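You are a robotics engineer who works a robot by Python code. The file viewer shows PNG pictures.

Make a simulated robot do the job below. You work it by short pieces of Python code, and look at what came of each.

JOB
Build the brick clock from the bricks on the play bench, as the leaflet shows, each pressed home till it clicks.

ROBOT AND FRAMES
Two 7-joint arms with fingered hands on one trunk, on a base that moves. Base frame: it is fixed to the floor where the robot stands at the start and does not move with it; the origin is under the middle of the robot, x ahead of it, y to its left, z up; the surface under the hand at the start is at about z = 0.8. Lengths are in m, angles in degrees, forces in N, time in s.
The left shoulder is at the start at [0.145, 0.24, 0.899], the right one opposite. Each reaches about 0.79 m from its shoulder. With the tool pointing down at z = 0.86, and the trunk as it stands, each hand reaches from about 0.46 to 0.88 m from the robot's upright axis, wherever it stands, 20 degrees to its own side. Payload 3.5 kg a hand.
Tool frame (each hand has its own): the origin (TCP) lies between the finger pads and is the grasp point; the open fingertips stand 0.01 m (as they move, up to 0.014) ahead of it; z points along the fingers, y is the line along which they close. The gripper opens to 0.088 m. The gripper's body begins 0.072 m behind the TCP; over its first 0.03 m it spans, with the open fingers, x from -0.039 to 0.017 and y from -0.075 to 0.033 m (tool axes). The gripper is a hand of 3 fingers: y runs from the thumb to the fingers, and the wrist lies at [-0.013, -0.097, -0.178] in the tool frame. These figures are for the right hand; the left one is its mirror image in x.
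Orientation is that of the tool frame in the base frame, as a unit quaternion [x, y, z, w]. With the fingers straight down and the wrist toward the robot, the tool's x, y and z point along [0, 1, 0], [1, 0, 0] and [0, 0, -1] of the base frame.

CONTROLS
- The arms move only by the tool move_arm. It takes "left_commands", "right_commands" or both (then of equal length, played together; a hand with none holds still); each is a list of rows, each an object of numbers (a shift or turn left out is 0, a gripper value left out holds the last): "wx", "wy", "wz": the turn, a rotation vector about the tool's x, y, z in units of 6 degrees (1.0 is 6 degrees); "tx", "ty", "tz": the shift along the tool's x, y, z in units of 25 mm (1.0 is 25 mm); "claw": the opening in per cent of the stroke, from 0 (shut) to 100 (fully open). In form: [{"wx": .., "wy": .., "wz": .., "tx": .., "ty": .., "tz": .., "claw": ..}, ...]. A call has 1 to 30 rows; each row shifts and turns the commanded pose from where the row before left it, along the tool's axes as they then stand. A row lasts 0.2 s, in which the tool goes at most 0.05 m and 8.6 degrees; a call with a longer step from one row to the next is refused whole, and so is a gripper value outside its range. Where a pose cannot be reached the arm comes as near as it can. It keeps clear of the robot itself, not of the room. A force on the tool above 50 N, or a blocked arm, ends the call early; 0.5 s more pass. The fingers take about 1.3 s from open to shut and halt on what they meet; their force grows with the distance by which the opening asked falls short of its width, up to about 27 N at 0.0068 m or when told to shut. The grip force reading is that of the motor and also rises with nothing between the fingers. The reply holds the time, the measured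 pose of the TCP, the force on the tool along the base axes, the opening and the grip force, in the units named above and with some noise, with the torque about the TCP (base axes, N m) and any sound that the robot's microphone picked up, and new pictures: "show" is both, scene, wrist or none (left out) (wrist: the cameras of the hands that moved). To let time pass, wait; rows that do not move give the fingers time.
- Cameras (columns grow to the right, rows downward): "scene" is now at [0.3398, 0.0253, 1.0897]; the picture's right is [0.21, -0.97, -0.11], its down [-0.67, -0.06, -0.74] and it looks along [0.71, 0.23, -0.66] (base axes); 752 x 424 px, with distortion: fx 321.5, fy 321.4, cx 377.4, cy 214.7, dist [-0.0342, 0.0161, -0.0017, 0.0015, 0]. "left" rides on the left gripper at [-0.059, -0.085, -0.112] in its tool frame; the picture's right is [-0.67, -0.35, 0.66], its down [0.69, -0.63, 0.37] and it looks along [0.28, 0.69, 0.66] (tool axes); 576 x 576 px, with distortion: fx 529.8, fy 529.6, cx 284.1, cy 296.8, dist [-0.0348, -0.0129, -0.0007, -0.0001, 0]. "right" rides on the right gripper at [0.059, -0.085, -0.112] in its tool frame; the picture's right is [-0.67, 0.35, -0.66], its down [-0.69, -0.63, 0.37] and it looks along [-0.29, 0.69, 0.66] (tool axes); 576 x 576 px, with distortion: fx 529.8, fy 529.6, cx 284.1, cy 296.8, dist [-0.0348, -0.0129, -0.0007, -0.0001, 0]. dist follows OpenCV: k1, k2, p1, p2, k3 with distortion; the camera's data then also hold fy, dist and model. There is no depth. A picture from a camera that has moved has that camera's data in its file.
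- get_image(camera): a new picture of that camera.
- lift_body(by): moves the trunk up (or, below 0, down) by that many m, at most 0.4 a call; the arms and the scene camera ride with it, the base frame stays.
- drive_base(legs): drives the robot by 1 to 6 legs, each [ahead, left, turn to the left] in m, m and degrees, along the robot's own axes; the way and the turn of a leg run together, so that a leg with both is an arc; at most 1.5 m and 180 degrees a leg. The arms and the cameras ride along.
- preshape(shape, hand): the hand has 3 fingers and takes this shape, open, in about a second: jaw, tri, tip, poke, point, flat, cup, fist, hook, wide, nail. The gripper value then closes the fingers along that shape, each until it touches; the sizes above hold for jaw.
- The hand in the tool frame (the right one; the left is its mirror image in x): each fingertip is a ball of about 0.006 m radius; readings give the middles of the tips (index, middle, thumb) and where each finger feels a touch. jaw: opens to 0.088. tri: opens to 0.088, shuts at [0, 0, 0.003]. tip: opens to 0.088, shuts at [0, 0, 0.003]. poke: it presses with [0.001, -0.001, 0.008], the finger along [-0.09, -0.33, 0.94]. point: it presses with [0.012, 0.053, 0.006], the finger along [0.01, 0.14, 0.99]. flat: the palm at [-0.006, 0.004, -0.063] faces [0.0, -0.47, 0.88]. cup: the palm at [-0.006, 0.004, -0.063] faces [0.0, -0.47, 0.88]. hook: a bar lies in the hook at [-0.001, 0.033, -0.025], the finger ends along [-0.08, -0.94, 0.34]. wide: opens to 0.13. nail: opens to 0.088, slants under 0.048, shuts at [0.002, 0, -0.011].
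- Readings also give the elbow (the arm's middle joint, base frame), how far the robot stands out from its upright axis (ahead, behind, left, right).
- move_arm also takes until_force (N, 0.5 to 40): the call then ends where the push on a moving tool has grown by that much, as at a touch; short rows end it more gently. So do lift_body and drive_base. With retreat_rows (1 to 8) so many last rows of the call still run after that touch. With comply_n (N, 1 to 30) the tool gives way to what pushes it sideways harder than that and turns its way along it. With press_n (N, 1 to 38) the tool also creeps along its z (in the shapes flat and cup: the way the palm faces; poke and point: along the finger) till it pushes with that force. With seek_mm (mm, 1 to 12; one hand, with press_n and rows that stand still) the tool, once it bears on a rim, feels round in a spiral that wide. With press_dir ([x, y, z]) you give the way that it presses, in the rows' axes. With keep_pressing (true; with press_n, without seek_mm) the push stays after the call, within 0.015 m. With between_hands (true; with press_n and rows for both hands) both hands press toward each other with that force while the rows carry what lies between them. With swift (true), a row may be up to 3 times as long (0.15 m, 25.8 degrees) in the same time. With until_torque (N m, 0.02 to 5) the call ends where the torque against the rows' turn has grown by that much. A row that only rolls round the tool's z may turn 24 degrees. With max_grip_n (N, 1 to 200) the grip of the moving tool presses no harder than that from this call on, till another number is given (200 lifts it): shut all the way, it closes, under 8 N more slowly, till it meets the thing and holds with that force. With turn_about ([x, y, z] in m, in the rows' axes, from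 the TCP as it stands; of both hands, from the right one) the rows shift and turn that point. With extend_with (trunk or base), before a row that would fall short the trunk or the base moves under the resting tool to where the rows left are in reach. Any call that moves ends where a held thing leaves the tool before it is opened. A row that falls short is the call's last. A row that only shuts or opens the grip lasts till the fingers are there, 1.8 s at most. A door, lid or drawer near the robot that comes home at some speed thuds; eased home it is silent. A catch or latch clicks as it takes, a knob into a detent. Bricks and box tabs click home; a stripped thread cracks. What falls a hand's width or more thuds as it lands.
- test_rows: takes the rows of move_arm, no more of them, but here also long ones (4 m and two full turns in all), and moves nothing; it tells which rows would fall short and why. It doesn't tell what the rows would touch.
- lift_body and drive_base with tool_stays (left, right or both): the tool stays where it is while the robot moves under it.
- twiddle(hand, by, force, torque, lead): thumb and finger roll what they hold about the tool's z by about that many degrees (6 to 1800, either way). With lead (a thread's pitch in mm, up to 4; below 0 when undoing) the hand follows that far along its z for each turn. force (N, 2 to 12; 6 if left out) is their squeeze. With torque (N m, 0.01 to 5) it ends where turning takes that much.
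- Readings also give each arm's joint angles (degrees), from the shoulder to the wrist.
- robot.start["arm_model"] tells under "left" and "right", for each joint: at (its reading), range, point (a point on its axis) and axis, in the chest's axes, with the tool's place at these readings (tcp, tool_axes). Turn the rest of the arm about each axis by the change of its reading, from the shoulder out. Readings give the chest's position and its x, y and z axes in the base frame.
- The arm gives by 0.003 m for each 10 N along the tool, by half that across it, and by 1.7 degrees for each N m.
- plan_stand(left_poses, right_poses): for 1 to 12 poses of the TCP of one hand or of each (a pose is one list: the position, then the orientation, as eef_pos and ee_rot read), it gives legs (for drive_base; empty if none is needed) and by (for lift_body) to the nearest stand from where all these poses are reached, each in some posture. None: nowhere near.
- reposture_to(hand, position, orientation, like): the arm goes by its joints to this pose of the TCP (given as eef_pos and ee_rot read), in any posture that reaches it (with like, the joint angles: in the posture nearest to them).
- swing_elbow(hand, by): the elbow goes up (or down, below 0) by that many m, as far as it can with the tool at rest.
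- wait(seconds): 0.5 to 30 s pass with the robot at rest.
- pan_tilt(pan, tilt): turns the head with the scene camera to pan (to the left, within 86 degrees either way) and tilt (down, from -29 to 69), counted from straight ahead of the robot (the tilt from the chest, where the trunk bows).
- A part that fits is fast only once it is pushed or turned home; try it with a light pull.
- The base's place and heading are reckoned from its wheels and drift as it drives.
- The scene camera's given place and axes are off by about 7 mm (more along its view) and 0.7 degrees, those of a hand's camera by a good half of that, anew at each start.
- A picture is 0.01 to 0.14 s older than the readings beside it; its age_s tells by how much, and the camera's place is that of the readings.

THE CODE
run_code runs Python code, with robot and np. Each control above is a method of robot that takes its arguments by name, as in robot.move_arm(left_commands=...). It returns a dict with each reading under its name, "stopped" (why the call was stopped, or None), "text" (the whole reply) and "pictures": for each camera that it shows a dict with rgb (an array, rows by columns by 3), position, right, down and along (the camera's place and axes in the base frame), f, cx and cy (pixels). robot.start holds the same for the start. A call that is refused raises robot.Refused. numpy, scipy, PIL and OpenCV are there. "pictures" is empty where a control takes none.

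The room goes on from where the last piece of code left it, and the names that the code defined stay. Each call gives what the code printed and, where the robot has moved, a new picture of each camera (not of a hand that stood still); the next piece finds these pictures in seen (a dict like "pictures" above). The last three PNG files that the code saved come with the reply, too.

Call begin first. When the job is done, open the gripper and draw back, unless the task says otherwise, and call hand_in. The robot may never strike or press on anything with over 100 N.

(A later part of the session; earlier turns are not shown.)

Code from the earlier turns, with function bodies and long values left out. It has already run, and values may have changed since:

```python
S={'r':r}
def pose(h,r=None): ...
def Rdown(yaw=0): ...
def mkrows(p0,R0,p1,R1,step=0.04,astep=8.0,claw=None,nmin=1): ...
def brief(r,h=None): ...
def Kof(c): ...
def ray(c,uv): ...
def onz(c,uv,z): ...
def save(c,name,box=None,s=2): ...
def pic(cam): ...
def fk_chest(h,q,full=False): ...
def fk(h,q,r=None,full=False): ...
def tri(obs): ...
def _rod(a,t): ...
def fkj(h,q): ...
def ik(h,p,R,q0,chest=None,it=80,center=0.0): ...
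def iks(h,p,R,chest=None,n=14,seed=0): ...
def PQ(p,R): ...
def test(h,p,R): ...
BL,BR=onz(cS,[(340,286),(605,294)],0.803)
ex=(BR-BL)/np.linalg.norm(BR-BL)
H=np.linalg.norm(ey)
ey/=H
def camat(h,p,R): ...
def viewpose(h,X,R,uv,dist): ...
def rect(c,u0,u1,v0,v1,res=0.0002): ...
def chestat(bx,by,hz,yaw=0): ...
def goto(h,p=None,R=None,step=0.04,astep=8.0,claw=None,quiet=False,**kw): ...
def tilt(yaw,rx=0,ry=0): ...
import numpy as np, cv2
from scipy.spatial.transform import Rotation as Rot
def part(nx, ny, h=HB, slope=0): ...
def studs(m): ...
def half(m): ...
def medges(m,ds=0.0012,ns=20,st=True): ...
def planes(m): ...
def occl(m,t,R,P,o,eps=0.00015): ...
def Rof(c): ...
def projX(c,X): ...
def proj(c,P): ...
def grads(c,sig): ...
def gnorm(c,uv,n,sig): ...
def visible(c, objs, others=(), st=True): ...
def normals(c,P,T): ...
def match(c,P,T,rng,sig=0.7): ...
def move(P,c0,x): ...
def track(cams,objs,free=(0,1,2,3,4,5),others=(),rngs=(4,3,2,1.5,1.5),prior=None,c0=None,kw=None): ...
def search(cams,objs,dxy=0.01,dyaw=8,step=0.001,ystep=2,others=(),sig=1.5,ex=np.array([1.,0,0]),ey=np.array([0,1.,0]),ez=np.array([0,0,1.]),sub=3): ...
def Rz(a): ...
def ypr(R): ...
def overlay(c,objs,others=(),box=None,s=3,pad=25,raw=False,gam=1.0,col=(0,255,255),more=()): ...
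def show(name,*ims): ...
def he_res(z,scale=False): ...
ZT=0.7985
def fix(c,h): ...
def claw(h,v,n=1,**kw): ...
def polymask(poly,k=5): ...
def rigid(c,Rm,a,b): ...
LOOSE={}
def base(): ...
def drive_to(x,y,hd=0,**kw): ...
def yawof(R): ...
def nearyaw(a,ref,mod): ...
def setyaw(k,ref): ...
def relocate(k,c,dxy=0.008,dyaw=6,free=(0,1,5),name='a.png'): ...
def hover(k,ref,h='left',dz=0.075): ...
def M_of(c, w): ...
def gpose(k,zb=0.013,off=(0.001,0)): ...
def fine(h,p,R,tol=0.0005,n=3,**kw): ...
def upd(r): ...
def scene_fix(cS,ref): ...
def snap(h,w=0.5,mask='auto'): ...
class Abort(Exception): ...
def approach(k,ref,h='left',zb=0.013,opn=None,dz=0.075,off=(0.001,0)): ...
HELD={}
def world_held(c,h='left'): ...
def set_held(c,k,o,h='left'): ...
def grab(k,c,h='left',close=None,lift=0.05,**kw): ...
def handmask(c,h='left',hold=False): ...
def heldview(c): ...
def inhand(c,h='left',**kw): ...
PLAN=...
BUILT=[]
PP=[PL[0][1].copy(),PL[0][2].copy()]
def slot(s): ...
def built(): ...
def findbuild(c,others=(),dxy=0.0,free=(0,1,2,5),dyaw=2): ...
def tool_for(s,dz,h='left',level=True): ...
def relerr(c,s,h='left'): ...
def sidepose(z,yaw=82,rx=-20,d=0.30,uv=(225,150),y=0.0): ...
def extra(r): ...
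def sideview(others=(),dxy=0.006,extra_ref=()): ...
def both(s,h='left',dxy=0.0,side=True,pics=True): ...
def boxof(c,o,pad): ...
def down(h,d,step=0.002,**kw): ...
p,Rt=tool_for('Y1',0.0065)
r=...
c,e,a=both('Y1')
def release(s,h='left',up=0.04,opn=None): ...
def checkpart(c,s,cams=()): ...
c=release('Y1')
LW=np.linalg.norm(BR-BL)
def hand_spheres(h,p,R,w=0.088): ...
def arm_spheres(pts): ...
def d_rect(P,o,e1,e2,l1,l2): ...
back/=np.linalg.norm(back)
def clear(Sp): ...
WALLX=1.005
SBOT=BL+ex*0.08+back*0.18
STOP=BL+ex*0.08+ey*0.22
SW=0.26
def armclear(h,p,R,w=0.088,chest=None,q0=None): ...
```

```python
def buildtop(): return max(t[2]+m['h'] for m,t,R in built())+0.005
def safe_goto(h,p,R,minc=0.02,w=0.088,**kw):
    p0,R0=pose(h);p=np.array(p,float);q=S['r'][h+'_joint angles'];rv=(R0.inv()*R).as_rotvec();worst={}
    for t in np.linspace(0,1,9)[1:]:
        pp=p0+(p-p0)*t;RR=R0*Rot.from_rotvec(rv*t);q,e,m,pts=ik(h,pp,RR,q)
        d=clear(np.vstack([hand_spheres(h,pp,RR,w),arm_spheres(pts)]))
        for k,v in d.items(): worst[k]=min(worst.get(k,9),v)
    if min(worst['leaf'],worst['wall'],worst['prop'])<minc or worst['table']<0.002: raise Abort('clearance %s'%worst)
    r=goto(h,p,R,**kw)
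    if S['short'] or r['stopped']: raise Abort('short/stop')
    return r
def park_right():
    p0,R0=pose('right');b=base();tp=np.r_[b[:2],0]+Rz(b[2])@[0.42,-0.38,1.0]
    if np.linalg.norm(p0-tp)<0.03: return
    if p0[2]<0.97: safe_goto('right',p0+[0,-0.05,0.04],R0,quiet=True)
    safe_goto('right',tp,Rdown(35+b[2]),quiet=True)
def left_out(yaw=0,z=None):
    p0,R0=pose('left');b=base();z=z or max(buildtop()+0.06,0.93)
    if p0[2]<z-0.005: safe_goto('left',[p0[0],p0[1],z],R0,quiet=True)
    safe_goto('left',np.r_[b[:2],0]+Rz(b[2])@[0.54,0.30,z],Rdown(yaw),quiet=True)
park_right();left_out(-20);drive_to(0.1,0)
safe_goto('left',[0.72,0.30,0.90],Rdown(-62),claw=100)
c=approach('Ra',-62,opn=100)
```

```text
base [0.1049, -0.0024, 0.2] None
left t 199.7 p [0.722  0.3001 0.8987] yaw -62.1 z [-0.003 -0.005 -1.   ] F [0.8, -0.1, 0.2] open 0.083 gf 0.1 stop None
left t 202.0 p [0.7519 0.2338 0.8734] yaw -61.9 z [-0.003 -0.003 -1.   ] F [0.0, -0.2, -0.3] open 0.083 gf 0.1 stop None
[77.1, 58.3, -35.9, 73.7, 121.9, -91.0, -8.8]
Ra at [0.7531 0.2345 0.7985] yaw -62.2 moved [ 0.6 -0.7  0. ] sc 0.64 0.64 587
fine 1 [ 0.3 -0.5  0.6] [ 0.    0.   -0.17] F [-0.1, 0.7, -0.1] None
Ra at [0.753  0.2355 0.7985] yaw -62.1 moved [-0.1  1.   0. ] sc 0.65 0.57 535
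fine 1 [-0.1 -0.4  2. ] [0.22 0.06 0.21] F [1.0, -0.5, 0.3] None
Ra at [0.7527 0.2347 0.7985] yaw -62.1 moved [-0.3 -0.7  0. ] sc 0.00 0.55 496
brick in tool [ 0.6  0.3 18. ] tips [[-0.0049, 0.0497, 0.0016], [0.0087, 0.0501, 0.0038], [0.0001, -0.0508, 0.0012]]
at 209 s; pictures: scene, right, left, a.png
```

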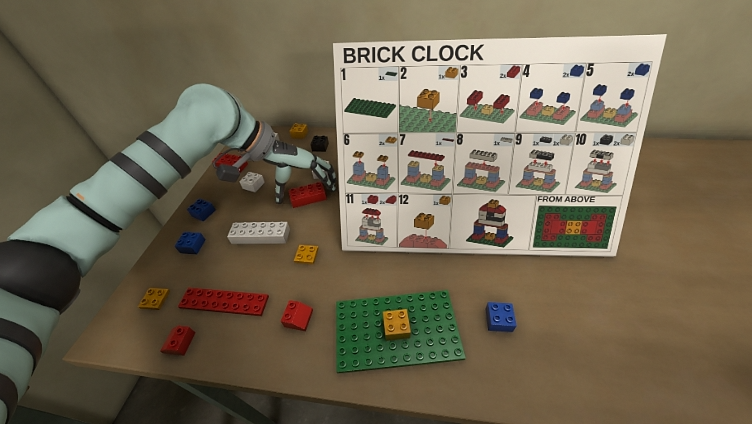

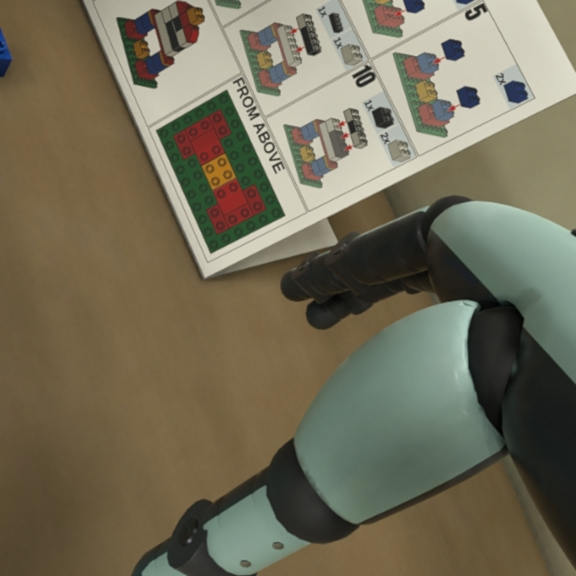

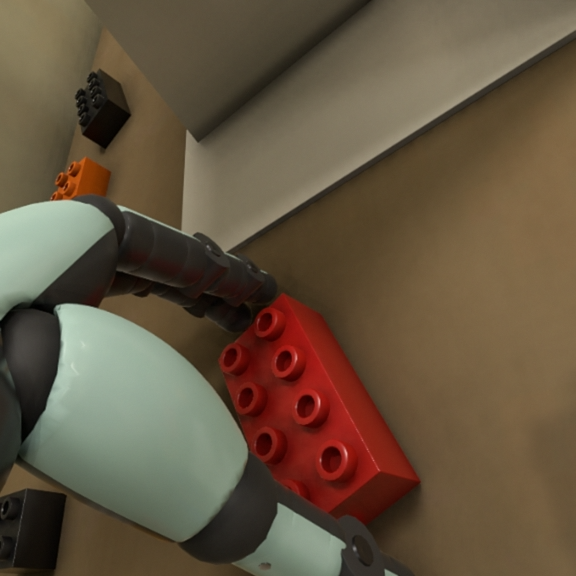

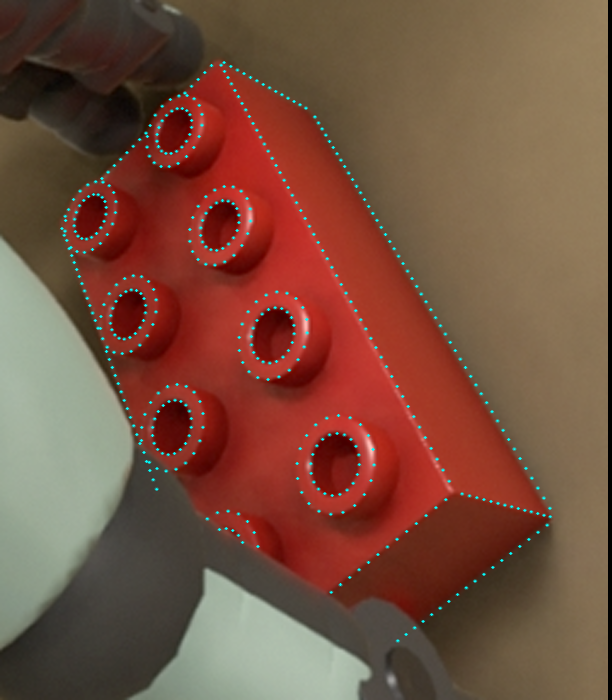

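```python
r=down('left',0.002);c=snap('left');relocate('Ra',c,dxy=0);print(np.round(c['tR'].inv().apply(LOOSE['Ra'][1]-c['tp'])*1000,1))
c=grab('Ra',c,lift=0.045)
safe_goto('left',[0.70,0.32,0.90],Rdown(-50),w=0.064)
left_out(0)
for bx,by,hd in ((0,0,0),(-0.03,0,0),(0,0,8),(0,-0.05,0),(0,-0.05,8),(-0.03,-0.05,5),(0,0.04,0)):
    ch=chestat(bx,by,1.025,hd);s=''
    for sl in ('RR','RL','PR','SL'):
        _,t,R=slot(sl);q,e,m,pts=ik('left',t+[0,0,0.016],Rdown(15),[100,43,-72,116,96,-122,146],ch);s+=' | %s %d %s'%('ok' if e<1e-3 else 'NO',m,np.round(q[[3,5,6]]))
    print(bx,by,hd,s)
```

```text
left t 210.0 p [0.7511 0.2349 0.814 ] yaw -61.9 z [-0.001  0.004 -1.   ] F [-0.2, 0.3, -0.4] open 0.083 gf 0.2 stop None
Ra at [0.7528 0.2345 0.7985] yaw -62.0 moved [ 0.1 -0.2  0. ] sc 0.00 0.53 479
[ 1.2  1.3 15.5]
left t 211.7 p [0.7511 0.235  0.814 ] yaw -61.9 z [-0.001  0.004 -1.   ] F [0.3, -0.5, -0.4] open 0.0602 gf 27.4 stop None
[[-0.0041, 0.0356, 0.0041], [0.0098, 0.0366, 0.0027], [-0.0002, -0.0334, 0.0029]]
left t 212.9 p [0.7501 0.2342 0.8589] yaw -61.9 z [-0.001  0.004 -1.   ] F [-0.1, 0.4, 0.2] open 0.058 gf 27.0 stop None
in hand Ra [ 3.3  1.8 15.5] ypr [-1.  -0.5  1.1] fit 0.64 445
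[[-0.0052, 0.0354, 0.0035], [0.0091, 0.0368, 0.0031], [-0.0002, -0.0334, 0.0029]]
left t 214.4 p [0.7014 0.3197 0.8988] yaw -50.1 z [ 0.008  0.001 -1.   ] F [-0.7, 0.3, -0.1] open 0.0579 gf 26.6 stop None
0 0 0  | ok 23 [ 104. -122.  148.] | ok 21 [ 122. -122.  148.] | ok 23 [ 105. -126.  149.] | ok 24 [ 117. -128.  147.]
-0.03 0 0  | ok 31 [  98. -119.  140.] | ok 27 [ 116. -119.  140.] | ok 30 [  98. -123.  141.] | ok 31 [ 111. -126.  141.]
0 0 8  | ok 32 [  95. -119.  140.] | ok 30 [ 114. -120.  141.] | ok 31 [  95. -123.  141.] | ok 31 [ 109. -127.  141.]
0 -0.05 0  | ok 26 [ 112. -121.  146.] | ok 16 [ 127. -117.  141.] | ok 25 [ 112. -124.  146.] | ok 21 [ 123. -126.  141.]
0 -0.05 8  | ok 33 [ 103. -119.  138.] | ok 25 [ 119. -117.  135.] | ok 33 [ 103. -122.  139.] | ok 29 [ 114. -124.  136.]
-0.03 -0.05 5  | ok 38 [  99. -117.  133.] | ok 28 [ 115. -115.  131.] | ok 37 [ 100. -120.  134.] | ok 33 [ 111. -123.  132.]
0 0.04 0  | ok 23 [  97. -123.  149.] | ok 19 [ 117. -124.  152.] | ok 22 [  98. -126.  149.] | ok 21 [ 112. -129.  150.]
at 217 s; pictures: scene, left, a.png
```

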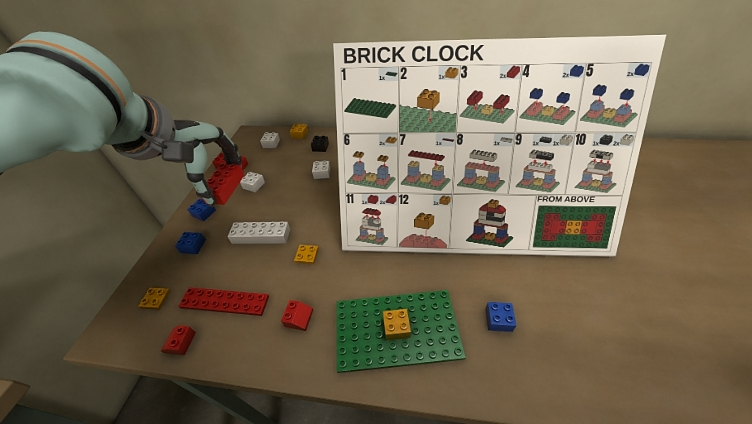

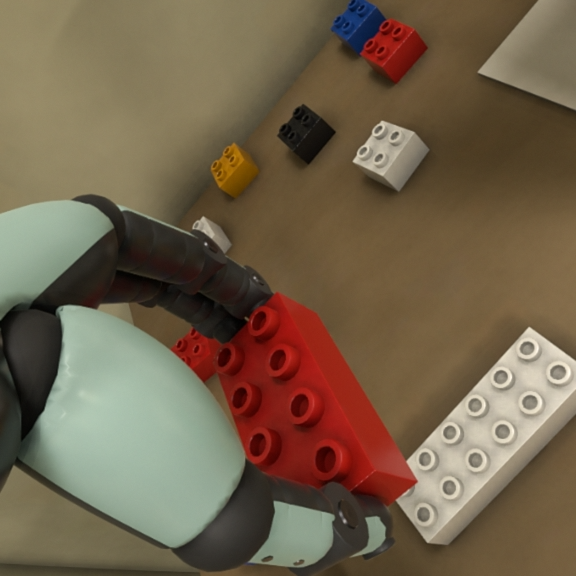

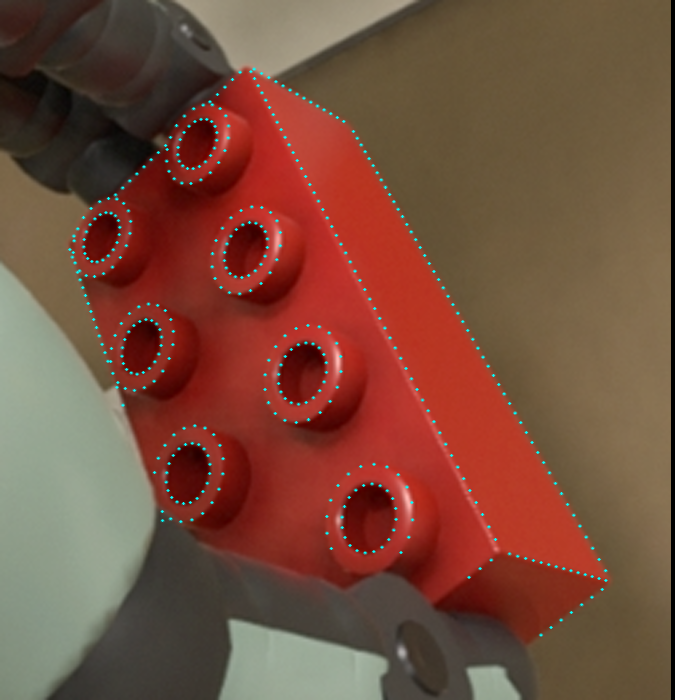

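```python
BX=-0.025
def side_in(s,d=0.31):
    m,t,R=slot(s);y=min(PLAN[s][2]*0.016,0.01)
    p,Rr=sidepose(max(t[2]-PP[0][2]+0.012,0.036),y=y,d=d)
    p0,R0=pose('right')
    if np.linalg.norm(p0-p)>0.08: safe_goto('right',p+[0,-0.06,0.04],Rr,quiet=True)
    safe_goto('right',p,Rr,quiet=True)
def align(s,h='left',side=True,dz=0.008,first=True):
    if first:
        p,Rt=tool_for(s,0.03,h);p0,R0=pose(h);z=max(buildtop()+0.04,p[2],min(p0[2],0.93))
        safe_goto(h,[p[0],p[1],z],Rt,quiet=True,w=0.05);safe_goto(h,p,Rt,quiet=True,w=0.05)
        if side: side_in(s)
        c,e,a=both(s,h,dxy=0.007,side=False,pics=False)
    for i in range(4):
        p,Rt=tool_for(s,dz,h);r=goto(h,p,Rt,step=0.008,quiet=True,until_force=4)
        if r['stopped']: raise Abort('touched')
        c,e,a=both(s,h,side=side)
        if np.linalg.norm(e[:2])<0.0009 and abs(a[0])<1.3 and np.abs(a[1:]).max()<1.5: break
    return c,e,a
def setdown(s,e,h='left',side=True):
    r=down(h,e[2]+0.001,step=0.001,until_force=4)
    return both(s,h,side=side)
drive_to(BX,0)
c,e,a=align('RL')
c,e,a=setdown('RL',e)
```

```text
base [-0.0321, -0.0028, 0.1] None
in hand Ra [ 1.9  1.7 15.1] ypr [-0.3  0.1 -1.7] fit 0.63 450
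build [524.8  35.1 797.5] [14.62  0.    0.  ] moved [ 2.3 -1.8  0.1] fit 0.62 1419
  brick vs slot (mm) [-1.54 -0.39 29.89] ypr [ 0.7  0.6 -2.9]
  brick vs slot (mm) [-1.54 -0.39 29.89] ypr [ 0.7  0.6 -2.9]
in hand Ra [ 1.   0.4 14.8] ypr [-0.6  0.1 -0.8] fit 0.65 444
build [524.6  35.1 798.8] [14.72  0.    0.  ] moved [-0.2 -0.   1.3] fit 0.59 1385
  brick vs slot (mm) [-0.92 -0.31  7.79] ypr [-0.2  0.2  0.7]
side [-1.8 -0.1 -0.3] [0.04 0.46 0.15] 0.52 2338
two views: in tool [ 1.   0.4 14.8] 0.54 955
  brick vs slot (mm) [-0.96 -0.31  7.83] ypr [-0.2  0.3  0.8]
in hand Ra [ 2.2  0.5 15.8] ypr [ 0.1  0.6 -0.2] fit 0.63 442
build [524.7  36.  798. ] [14.63  0.    0.  ] moved [ 0.   0.9 -0.8] fit 0.64 1345
  brick vs slot (mm) [0.06 0.55 8.83] ypr [0.5 0.3 0.7]
side [-1.9 -1.1  0.6] [0.12 0.45 0.13] 0.52 2376
two views: in tool [ 2.4  0.9 16.3] 0.54 951
  brick vs slot (mm) [0.51 0.77 8.33] ypr [0.4 0.  0.6]
in hand Ra [ 1.8  0.2 16.5] ypr [-0.6  0.3 -0.1] fit 0.68 445
build [524.3  35.3 797.7] [14.69  0.    0.  ] moved [-0.4 -0.6 -0.2] fit 0.6 1374
  brick vs slot (mm) [-0.33  0.14  8.4 ] ypr [-0.7  0.   0.6]
side [-1.5 -0.4  0.8] [0.07 0.44 0.14] 0.52 2336
two views: in tool [ 1.9  0.4 16.7] 0.55 953
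  brick vs slot (mm) [-0.17  0.24  8.22] ypr [-0.7 -0.1  0.6]
  >> stopped in row 9 (left hand): the force on the tool changed by as much as was asked; the commanded pose now lies on the row's line, as far along as the tool got
left t 233.4 p [0.5132 0.08   0.8222] yaw 14.5 z [ 0.001  0.012 -1.   ] F [0.3, -0.3, 2.1] open 0.0549 gf 19.2 stop stopped in row 9 (left hand): the force on the tool changed by as much as was asked; the commanded pose now lies on the row's line, as far along as the tool got
in hand Ra [ 2.1  0.1 15. ] ypr [-0.4 -0.4 -0.3] fit 0.62 449
build [523.8  34.6 798.4] [14.35  0.    0.  ] moved [-0.5 -0.7  0.7] fit 0.61 1378
  brick vs slot (mm) [1.18 0.8  2.37] ypr [-0.2 -0.6  0.3]
side [-1.4 -0.5  0.1] [0.07 0.46 0.12] 0.53 2301
two views: in tool [ 1.7 -0.7 14.2] 0.58 952
  brick vs slot (mm) [0.37 0.39 3.17] ypr [-0.  -0.1  0.3]
at 234 s; pictures: scene, right, left, a.png
```

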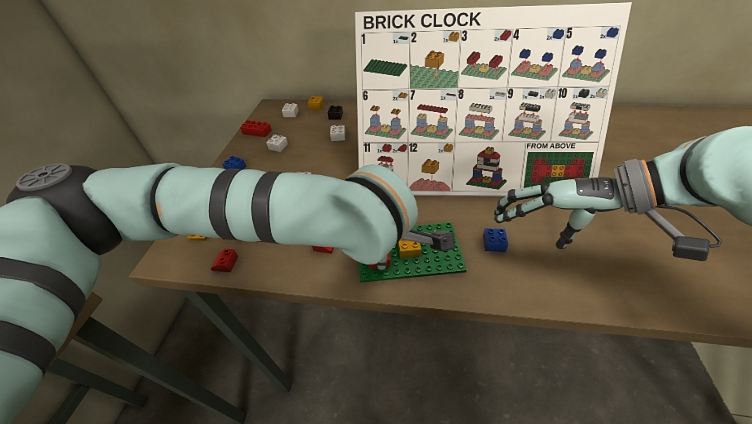

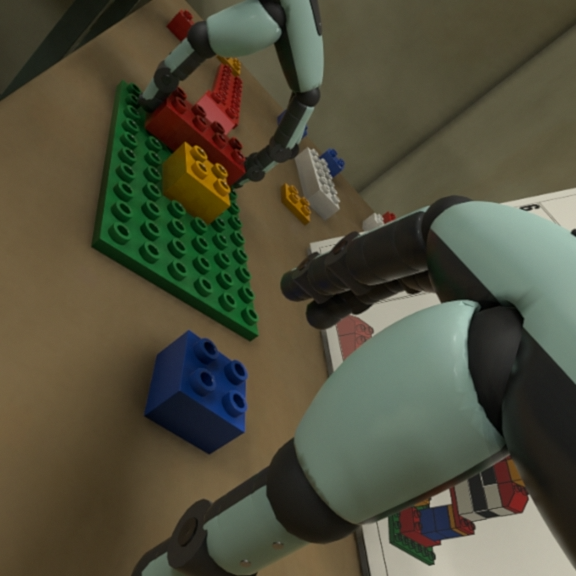

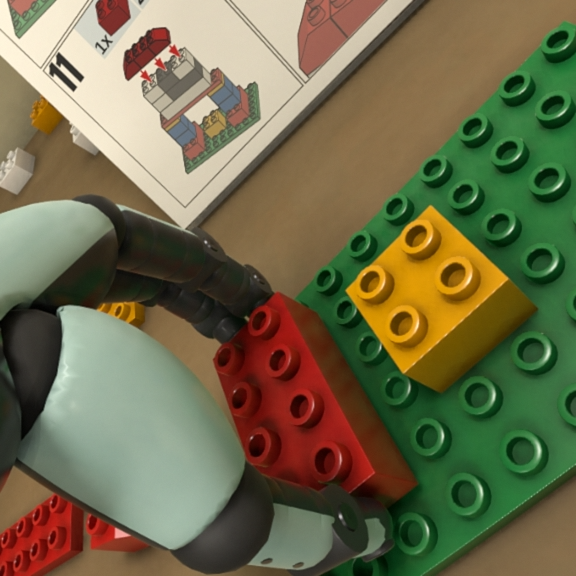

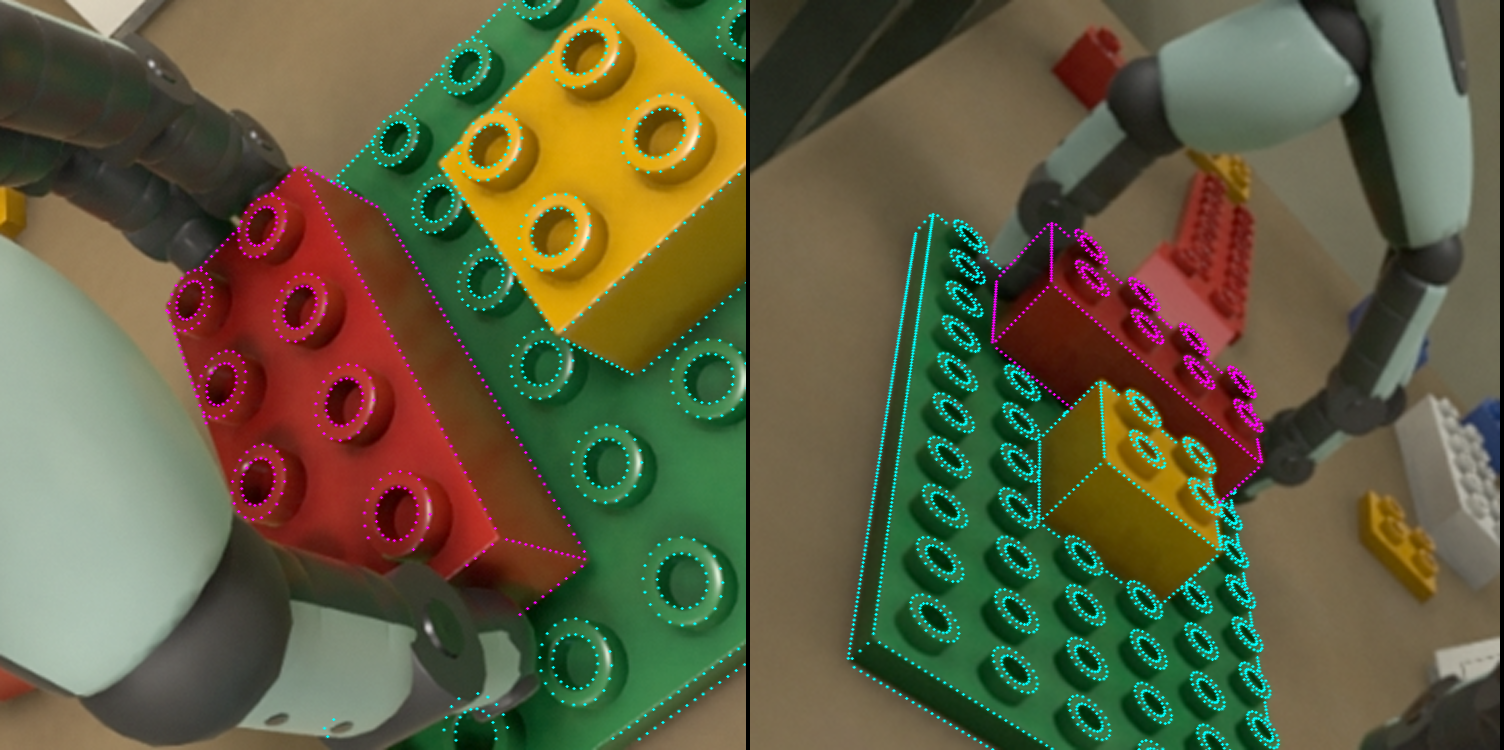

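```python
def press(h='left',fmax=30,n=14,d=0.0015):
    z0=pose(h)[0][2];clicked=False
    for i in range(n):
        p0,R0=pose(h);t=R0.inv().apply([0,0,-d/2])/0.025
        r=upd(robot.move_arm(**{h+'_commands':[dict(tx=float(t[0]),ty=float(t[1]),tz=float(t[2]))]*2}));extra(r)
        print('  press dz %.1f'%((r[h+'_eef_pos'][2]-z0)*1000),'F',r[h+'_wrist_force'],'gf',r[h+'_finger_force'],'touch z',[x[2] for x in r.get(h+'_touch',[])])
        if 'click' in r['text']: clicked=True;break
        if r[h+'_wrist_force'][2]>fmax or r['stopped'] or z0-r[h+'_eef_pos'][2]>0.010: break
    return clicked
ok=press()
c,e,a=both('RL');print(ok,S['r']['left_mean force'])
```

```text
press dz -0.2 F [0.5, -0.9, 4.4] gf 19.2 touch z [0.0025, 0.0039, 0.003]
  press dz -0.5 F [0.9, -0.5, 6.3] gf 16.6 touch z [0.0035, 0.0026, 0.0017]
  press dz -0.9 F [0.2, -1.1, 7.4] gf 17.3 touch z [0.003, 0.0027, 0.0017]
  press dz -0.8 F [-1.4, 0.0, 11.0] gf 16.9 touch z [0.0025, 0.0028, 0.0018]
  press dz -1.1 F [-1.1, -1.0, 12.8] gf 18.2 touch z [0.0029, 0.0031, 0.0018]
  press dz -2.0 F [-0.6, 0.0, 16.5] gf 17.4 touch z [0.0027, 0.0033, 0.0021]
  press dz -2.2 F [1.0, 0.1, 18.1] gf 16.1 touch z [0.0029, 0.0031, 0.0026]
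  press dz -2.3 F [1.1, -0.1, 20.0] gf 20.6 touch z [0.0027, 0.0025, 0.0029]
  press dz -2.5 F [2.9, 0.1, 23.9] gf 16.4 touch z [0.0031, 0.0031, 0.0051]
  press dz -2.5 F [2.1, 1.4, 27.1] gf 16.6 touch z [0.0034, 0.0024, 0.0051]
  press dz -2.5 F [2.7, -0.8, 28.4] gf 15.6 touch z [0.0037, 0.0031, 0.0049]
  press dz -2.6 F [2.2, 1.8, 30.7] gf 15.1 touch z [0.0045, 0.0034, 0.0041]
in hand Ra [ 3.2  0.5 13.1] ypr [-0.3  0.1  1.1] fit 0.65 422
build [523.4  35.7 798.2] [14.36  0.    0.  ] moved [-0.4  1.1 -0.2] fit 0.61 1367
  brick vs slot (mm) [0.83 0.56 2.  ] ypr [-0.2 -0.3  1. ]
side [-0.4 -3.1 -0.3] [0.1  0.39 0.25] 0.52 2309
two views: in tool [ 3.1  0.  12.6] 0.57 921
  brick vs slot (mm) [0.37 0.39 2.47] ypr [-0.1 -0.1  1.2]
False [1.26, 0.09, 33.33]
at 243 s; pictures: scene, a.png
```

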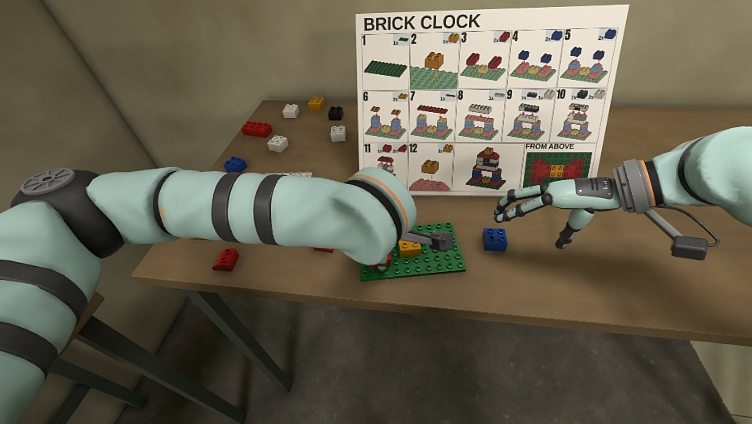

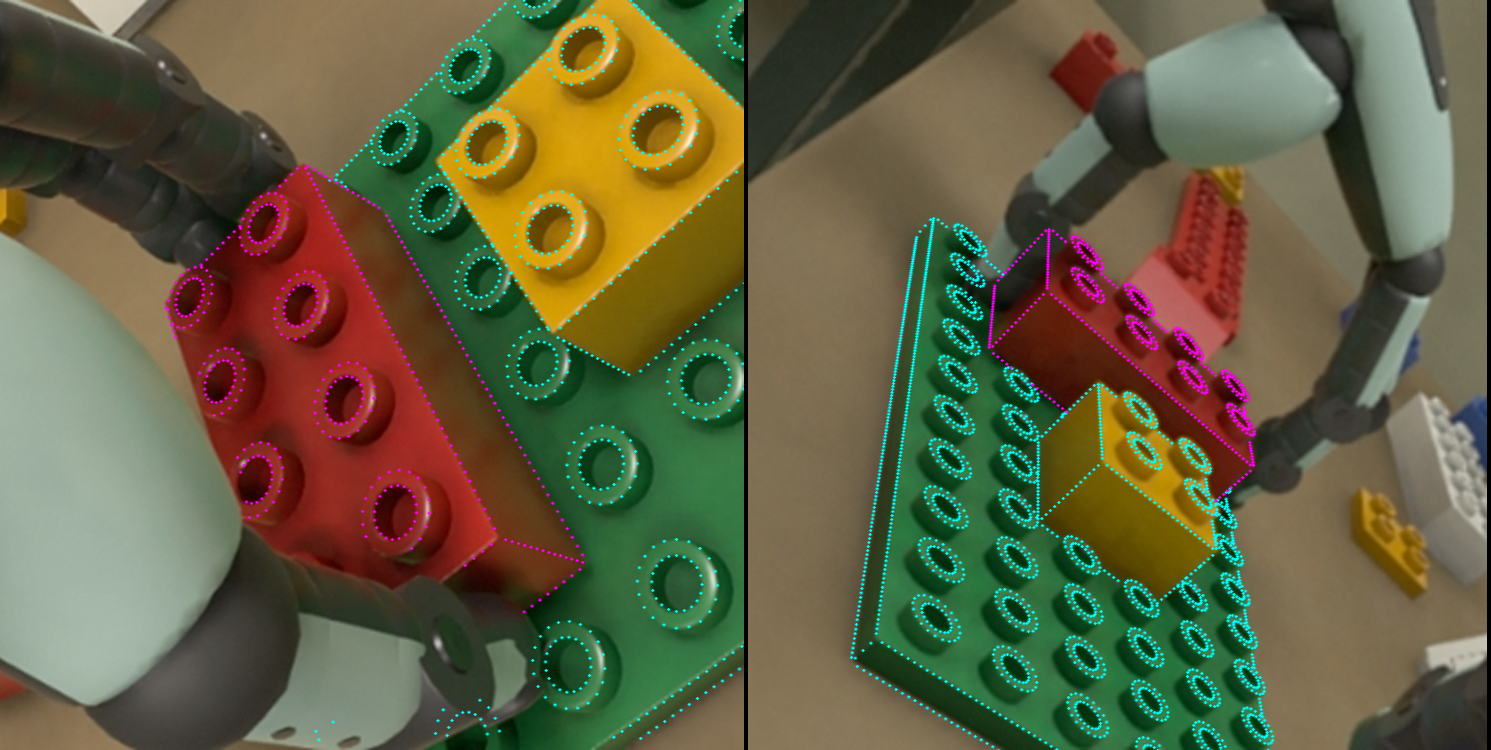

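```python
def unload(h='left',to=2.5):
    for i in range(12):
        f=S['r'][h+'_wrist_force'][2]
        if f<to+1: break
        p0,R0=pose(h);d=min(0.005,max(0.001,(f-to)*0.0004));t=R0.inv().apply([0,0,d/2])/0.025
        r=upd(robot.move_arm(**{h+'_commands':[dict(tx=float(t[0]),ty=float(t[1]),tz=float(t[2]))]*2}));extra(r)
    brief(S['r'],h)
def release(s,h='left',up=0.04,opn=None):
    k,m,t,R=HELD[h];opn=opn or min(100,(m['nx']*0.016+0.016)/0.088*100)
    unload(h);claw(h,opn);down(h,-up,step=0.012)
    del HELD[h]
    c=snap(h);findbuild(c,[slot(s)]);BUILT.append(s);return c
def checkpart(c,s,cams=()):
    oth=[slot(x) for x in BUILT if x!=s]+built()[:1];best=None
    for dz in (0,0.0015,0.003):
        m,t,R=slot(s);o2,x,stt=track([c]+list(cams),[(m,t+[0,0,dz],R)],free=(2,3,4),others=oth,rngs=(4,3,2,1.5))
        if best is None or stt['fit']>best[2]['fit']: best=(o2,x,stt,dz)
    o2,x,stt,dz=best
    print('check',s,'dz %.2f mm'%((x[2]+dz)*1000),'tilt',np.round(np.degrees(x[3:5]),1),stt['fit'],stt['n']);return x[2]+dz
c=release('RL',up=0.05);checkpart(c,'RL')
r=upd(robot.preshape(shape='poke',hand='left'));print(r['text'])
c=snap('left');c2=snap('right');show('a.png',c['rgb'],c2['rgb'])
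```

```text
left t 246.8 p [0.5106 0.0785 0.8217] yaw 14.7 z [ 0.005  0.009 -1.   ] F [0.6, -0.2, 0.2] open 0.0548 gf 19.4 stop None
left t 249.7 p [0.5117 0.0791 0.8707] yaw 14.5 z [ 0.005  0.009 -1.   ] F [-0.1, -0.1, -0.3] open 0.0797 gf 0.0 stop None
build [523.6  33.9 798.1] [13.72  0.    0.  ] moved [ 0.2 -1.8 -0.1] fit 0.61 1263
check RL dz 2.92 mm tilt [1.  0.2] 0.66 567
clock: 251.8
left_eef_pos: [0.5118, 0.079, 0.8705]
left_ee_rot: [0.612, 0.791, 0.005, -0.001]
left_wrist_force: [-0.4, -0.5, -0.9]
left_ft_torque: [0.01, 0.02, 0.03]
left_opening: 0.0
left_finger_force: 0.0
left_shape: poke
left_fingertips: [[-0.002, 0.0009, 0.0031], [0.0081, -0.003, -0.035], [-0.0121, 0.0025, -0.0321]]
left_joint angles: [99.8, 49.8, -69.8, 116.6, 98.1, -122.4, 141.9]
left_elbow: [0.3716, 0.3528, 1.0442]
right_eef_pos: [0.5482, -0.1386, 0.8519]
right_ee_rot: [0.071, 0.982, 0.172, 0.016]
right_wrist_force: [0.8, 0.0, -0.1]
right_ft_torque: [0.0, 0.03, 0.01]
right_opening: 0.0878
right_finger_force: 0.1
right_shape: jaw
right_fingertips: [[0.0042, 0.0485, 0.0019], [-0.0089, 0.05, 0.0025], [-0.0002, -0.0503, 0.0011]]
right_joint angles: [74.2, 67.4, -52.6, 92.9, 143.4, -60.0, -41.3]
right_elbow: [0.2968, -0.4562, 0.9874]
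trunk travel left (down, up): [-0.116, 0.339]
robot x, y, heading: [-0.032, -0.0028, 0.1]
stands out: [0.622, 0.247, 0.406, 0.525]
chest position: [0.036, 0.0005, 1.0266]
chest axes: [[0.9534, 0.0016, -0.3016], [-0.0014, 1.0, 0.0007], [0.3016, -0.0002, 0.9534]]
head pan, tilt: [10.1, 30.1]
at 253 s; pictures: scene, left, a.png
```

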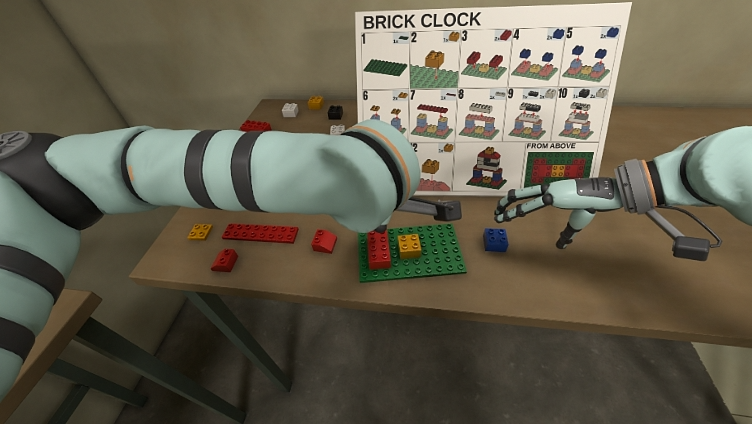

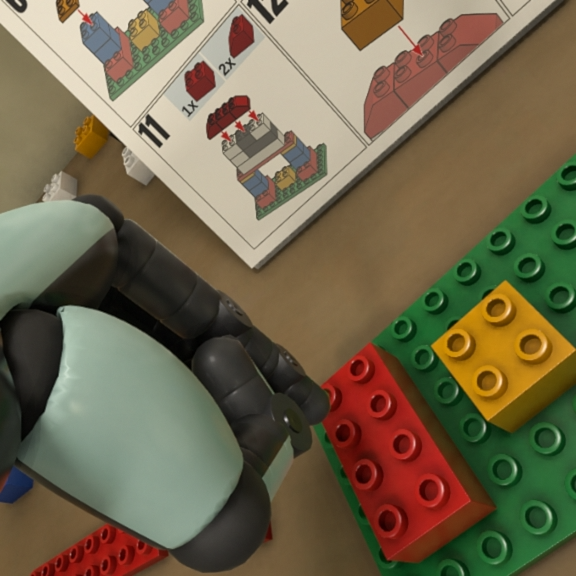

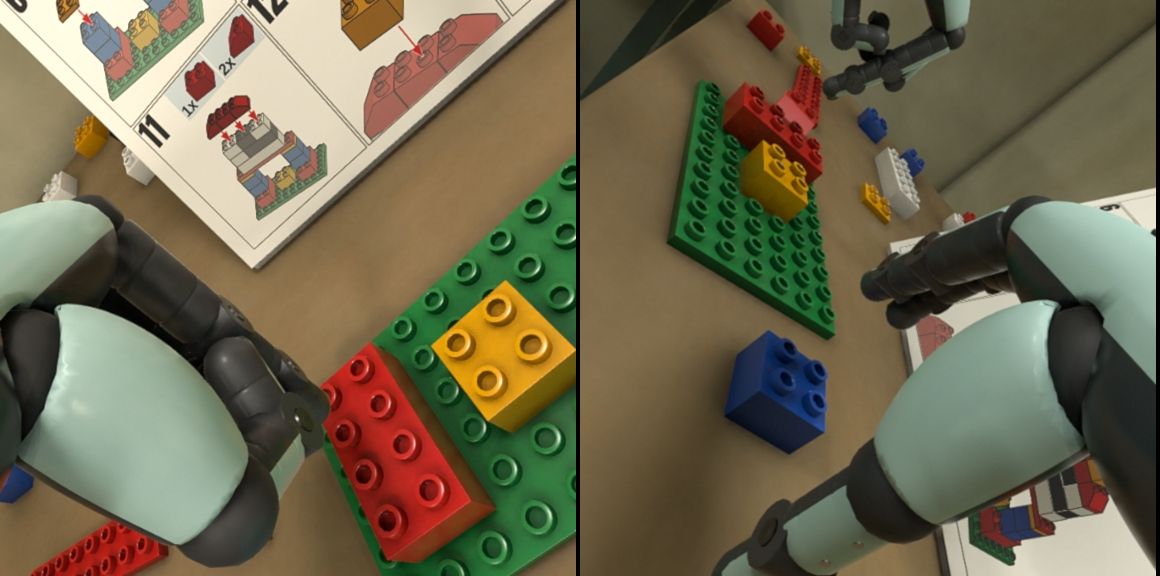

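```python
def pokepose(X,h='left',yaw=None):
    yaw=ypr(PP[1])[0] if yaw is None else yaw
    R=tilt(yaw,-18,-4 if h=='left' else 4);tip=np.array(S['r'][h+'_fingertips'][0])
    return np.array(X)-R.apply(tip),R
def pokemask(c):
    return polymask([(0,205),(100,189),(130,210),(250,305),(300,355),(335,400),(330,425),(312,445),(280,500),(270,555),(230,576),(185,555),(20,465),(0,495)])
def poke_at(s,dy=0,dx=0,h='left',fmax=30,yaw=None,dzp=0.003,look=True):
    def X(dz):
        m,t,R=slot(s);return t+R@[dx,dy,m['h']+0.006+dz]
    p,R=pokepose(X(0.02),h,yaw);safe_goto(h,p,R,w=0.0,quiet=True)
    if look:
        c=snap(h,mask=pokemask(None));sv=list(BUILT);BUILT[:]=[b for b in BUILT if b!=s];findbuild(c,[slot(s)],dxy=0.003,dyaw=0);BUILT[:]=sv
    p,R=pokepose(X(0.011),h,yaw);fine(h,p,R,tol=0.0008,n=2)
    r=down(h,0.014,step=0.001,until_force=3)
    p1,R1=pose(h);print('  tip vs top',np.round(PP[1].T@(p1+R1.apply(r[h+'_fingertips'][0])-X(0))*1000,1))
    ok=press(h,fmax=fmax,n=20,d=0.002);print(S['r'][h+'_fingertips'][0])
    return ok
print(tilt(14,-18,-4).apply([0.09,-0.33,0.94]))
ok=poke_at('RL');print(ok)
c=snap('left',mask=pokemask(None));c2=sideview();checkpart(c2,'RL');show('a.png',c['rgb'],c2['rgb'])
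```

```text
[-0.02759075  0.01404798 -0.99982069]
build [523.2  34.2 799.3] [13.87  0.    0.  ] moved [-0.3  0.3  1.2] fit 0.59 911
fine 1 [ 0.8  0.2 -1.6] [ 0.12 -0.04  0.17] F [-0.8, -0.5, 0.2] None
  >> stopped in row 12 (left hand): the force on the tool changed by as much as was asked; the commanded pose now lies on the row's line, as far along as the tool got
left t 260.1 p [0.5106 0.0821 0.8361] yaw 15.3 z [ 0.317  0.013 -0.948] F [-0.6, -0.3, 0.9] open 0.0 gf 0.1 stop stopped in row 12 (left hand): the force on the tool changed by as much as was asked; the commanded pose now lies on the row's line, as far along as the tool got
  tip vs top [1.1 0.2 2.7]
Traceback (most recent call last):
  File "code45", line 20, in <module>
    ok=poke_at('RL');print(ok)
  File "code45", line 17, in poke_at
    ok=press(h,fmax=fmax,n=20,d=0.002);print(S['r'][h+'_fingertips'][0])
  File "code43", line 7, in press
    print('  press dz %.1f'%((r[h+'_eef_pos'][2]-z0)*1000),'F',r[h+'_wrist_force'],'gf',r[h+'_finger_force'],'touch z',[x[2] for x in r.get(h+'_touch',[])])
                                                                                                                        ~^^^
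TypeError: 'NoneType' object is not subscriptable
at 261 s; pictures: scene, left
```

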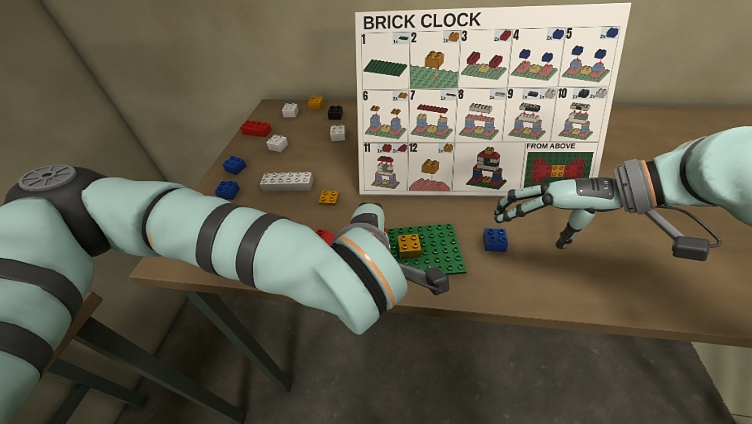

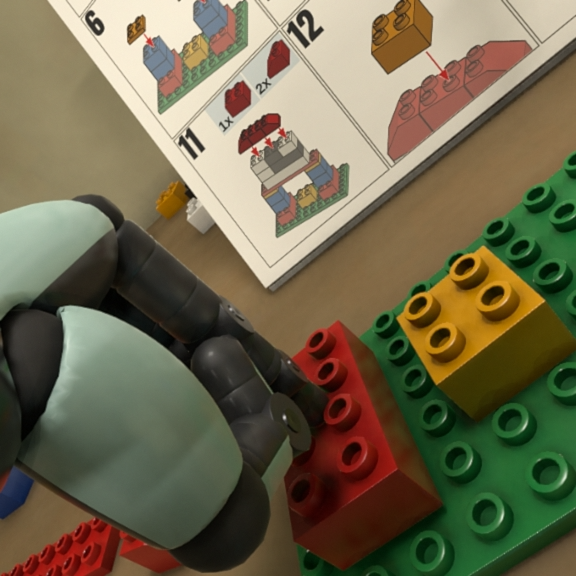

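```python
def press(h='left',fmax=30,n=14,d=0.0015,zmax=0.010):
    z0=pose(h)[0][2];clicked=False
    for i in range(n):
        p0,R0=pose(h);t=R0.inv().apply([0,0,-d/2])/0.025
        r=upd(robot.move_arm(**{h+'_commands':[dict(tx=float(t[0]),ty=float(t[1]),tz=float(t[2]))]*2}));extra(r)
        print('  press dz %.1f'%((r[h+'_eef_pos'][2]-z0)*1000),'F',r[h+'_wrist_force'],'gf',r[h+'_finger_force'],'tip',r[h+'_fingertips'][0],'touch z',[x[2] if x else None for x in (r.get(h+'_touch') or [])])
        if 'click' in r['text']: clicked=True;break
        if r[h+'_wrist_force'][2]>fmax or r['stopped'] or z0-r[h+'_eef_pos'][2]>zmax: break
    return clicked
print(S['r']['left_wrist_force'])
ok=press(fmax=32,n=20,d=0.002);print(ok)
c=snap('left',mask=pokemask(None));c2=sideview();checkpart(c2,'RL');show('a.png',c['rgb'],c2['rgb'])
```

```text
[0.5, -0.4, 5.7]
  press dz 0.3 F [-0.5, -1.5, 9.8] gf 0.0 tip [-0.0017, 0.0002, 0.0027] touch z [0.0075, None, None]
  press dz 0.3 F [-1.2, -0.5, 12.7] gf 0.1 tip [-0.0019, -0.0003, 0.0023] touch z [0.0069, None, None]
  press dz -0.5 F [-0.5, -0.3, 14.1] gf 0.0 tip [-0.0017, 0.0025, 0.0037] touch z [0.0094, None, None]
  press dz -0.1 F [-1.3, 1.7, 20.1] gf 0.0 tip [-0.0017, 0.0012, 0.0028] touch z [0.01, None, None]
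  >> heard: click
  press dz -1.6 F [-0.4, 0.8, 20.0] gf 0.0 tip [-0.0017, 0.0012, 0.0028] touch z [0.009, None, None]
True
side [-3.4 -0.1 -2.6] [0.09 0.41 0.15] 0.51 2806
check RL dz -0.09 mm tilt [ 0.1 -0. ] 0.49 471
at 266 s; pictures: scene, a.png
```

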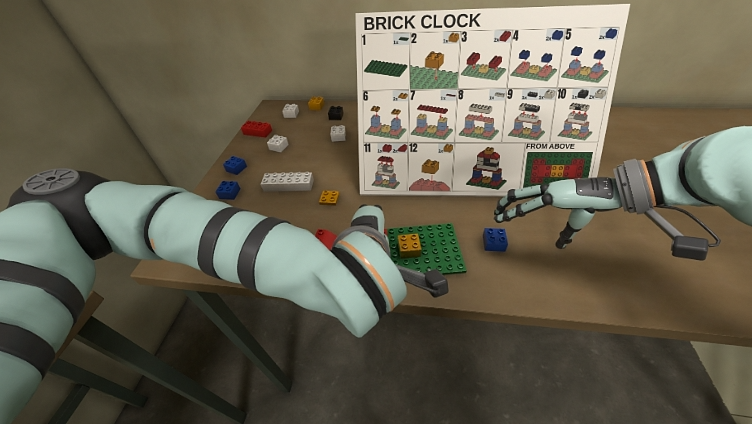

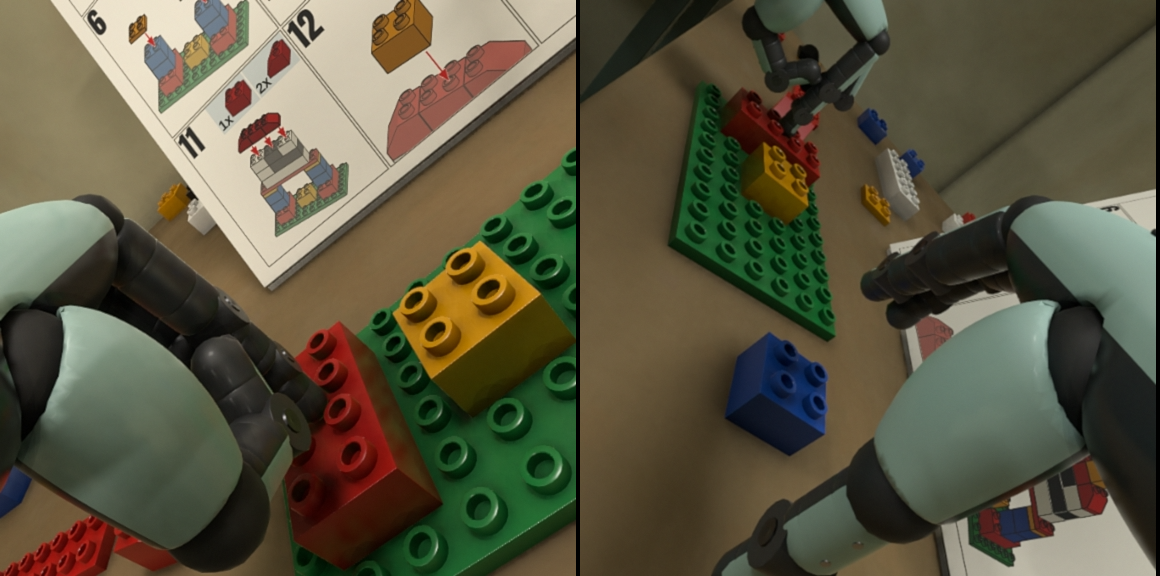

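```python
def poke_off(h='left',shape='jaw'):
    unload(h);down(h,-0.02,step=0.01);p0,R0=pose(h)
    safe_goto(h,[p0[0],p0[1],max(p0[2]+0.025,buildtop()+0.05)],Rdown(ypr(PP[1])[0]),w=0,quiet=True)
    if shape: r=upd(robot.preshape(shape=shape,hand=h));extra(r);print(r[h+'_opening'])
poke_off()
c=snap('left');findbuild(c);checkpart(c,'RL');checkpart(c,'Y1')
park_right();left_out(20);drive_to(0.15,0)
safe_goto('left',[0.80,0.42,0.93],Rdown(55),claw=100);print(S['r']['left_joint angles'])
print(test('left',[0.83,0.437,0.875],Rdown(82)))
c=approach('Rb',82,opn=100)
```

```text
left t 267.3 p [0.5108 0.0847 0.8329] yaw 15.4 z [ 0.32   0.007 -0.947] F [0.2, -0.5, 1.6] open 0.0 gf 0.1 stop None
left t 268.2 p [0.5114 0.0829 0.8521] yaw 15.4 z [ 0.318  0.009 -0.948] F [-0.1, 0.8, 0.1] open 0.0 gf 0.1 stop None
0.0807
build [523.2  34.3 798.1] [13.63  0.    0.  ] moved [-0.   0.1 -1.3] fit 0.25 1879
check RL dz -0.41 mm tilt [ 0.3 -0.1] 0.38 512
check Y1 dz -0.65 mm tilt [-0.2 -0.6] 0.32 266
base [0.152, 0.0065, 0.0] None
left t 279.4 p [0.7992 0.4192 0.928 ] yaw 55.2 z [-0.005 -0.003 -1.   ] F [-0.3, -1.1, 0.1] open 0.0821 gf 0.0 stop None
[91.4, 75.5, -59.4, 84.1, 96.3, -115.3, 119.5]
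every row is in reach
left fingertips at the last pose, as now bent (base frame): [[0.842, 0.485, 0.874], [0.828, 0.488, 0.873], [0.823, 0.388, 0.875]]
left t 281.3 p [0.8288 0.4361 0.874 ] yaw 81.9 z [ 0.003  0.008 -1.   ] F [0.0, 0.7, -0.8] open 0.0821 gf 0.0 stop None
[93.6, 61.5, -66.4, 61.3, 95.9, -122.8, 140.8]
Rb at [0.83   0.436  0.7985] yaw 82.7 moved [-0.4 -1.2  0. ] sc 0.61 0.68 587
fine 1 [-0.7 -1.1 -0.8] [-0.23  0.01  0.38] F [0.5, 0.4, -0.8] None
Rb at [0.8301 0.4372 0.7985] yaw 82.8 moved [0.1 1.2 0. ] sc 0.64 0.57 546
fine 1 [1.  0.4 1. ] [ 0.24  0.1  -0.26] F [0.3, -0.2, 1.5] None
Rb at [0.8307 0.4363 0.7985] yaw 82.9 moved [ 0.5 -0.9  0. ] sc 0.00 0.6 483
brick in tool [ 1.2 -1.5 17. ] tips [[-0.0054, 0.0493, 0.0019], [0.0088, 0.0494, 0.0029], [-0.0002, -0.0501, 0.001]]
at 288 s; pictures: scene, right, left, a.png
```

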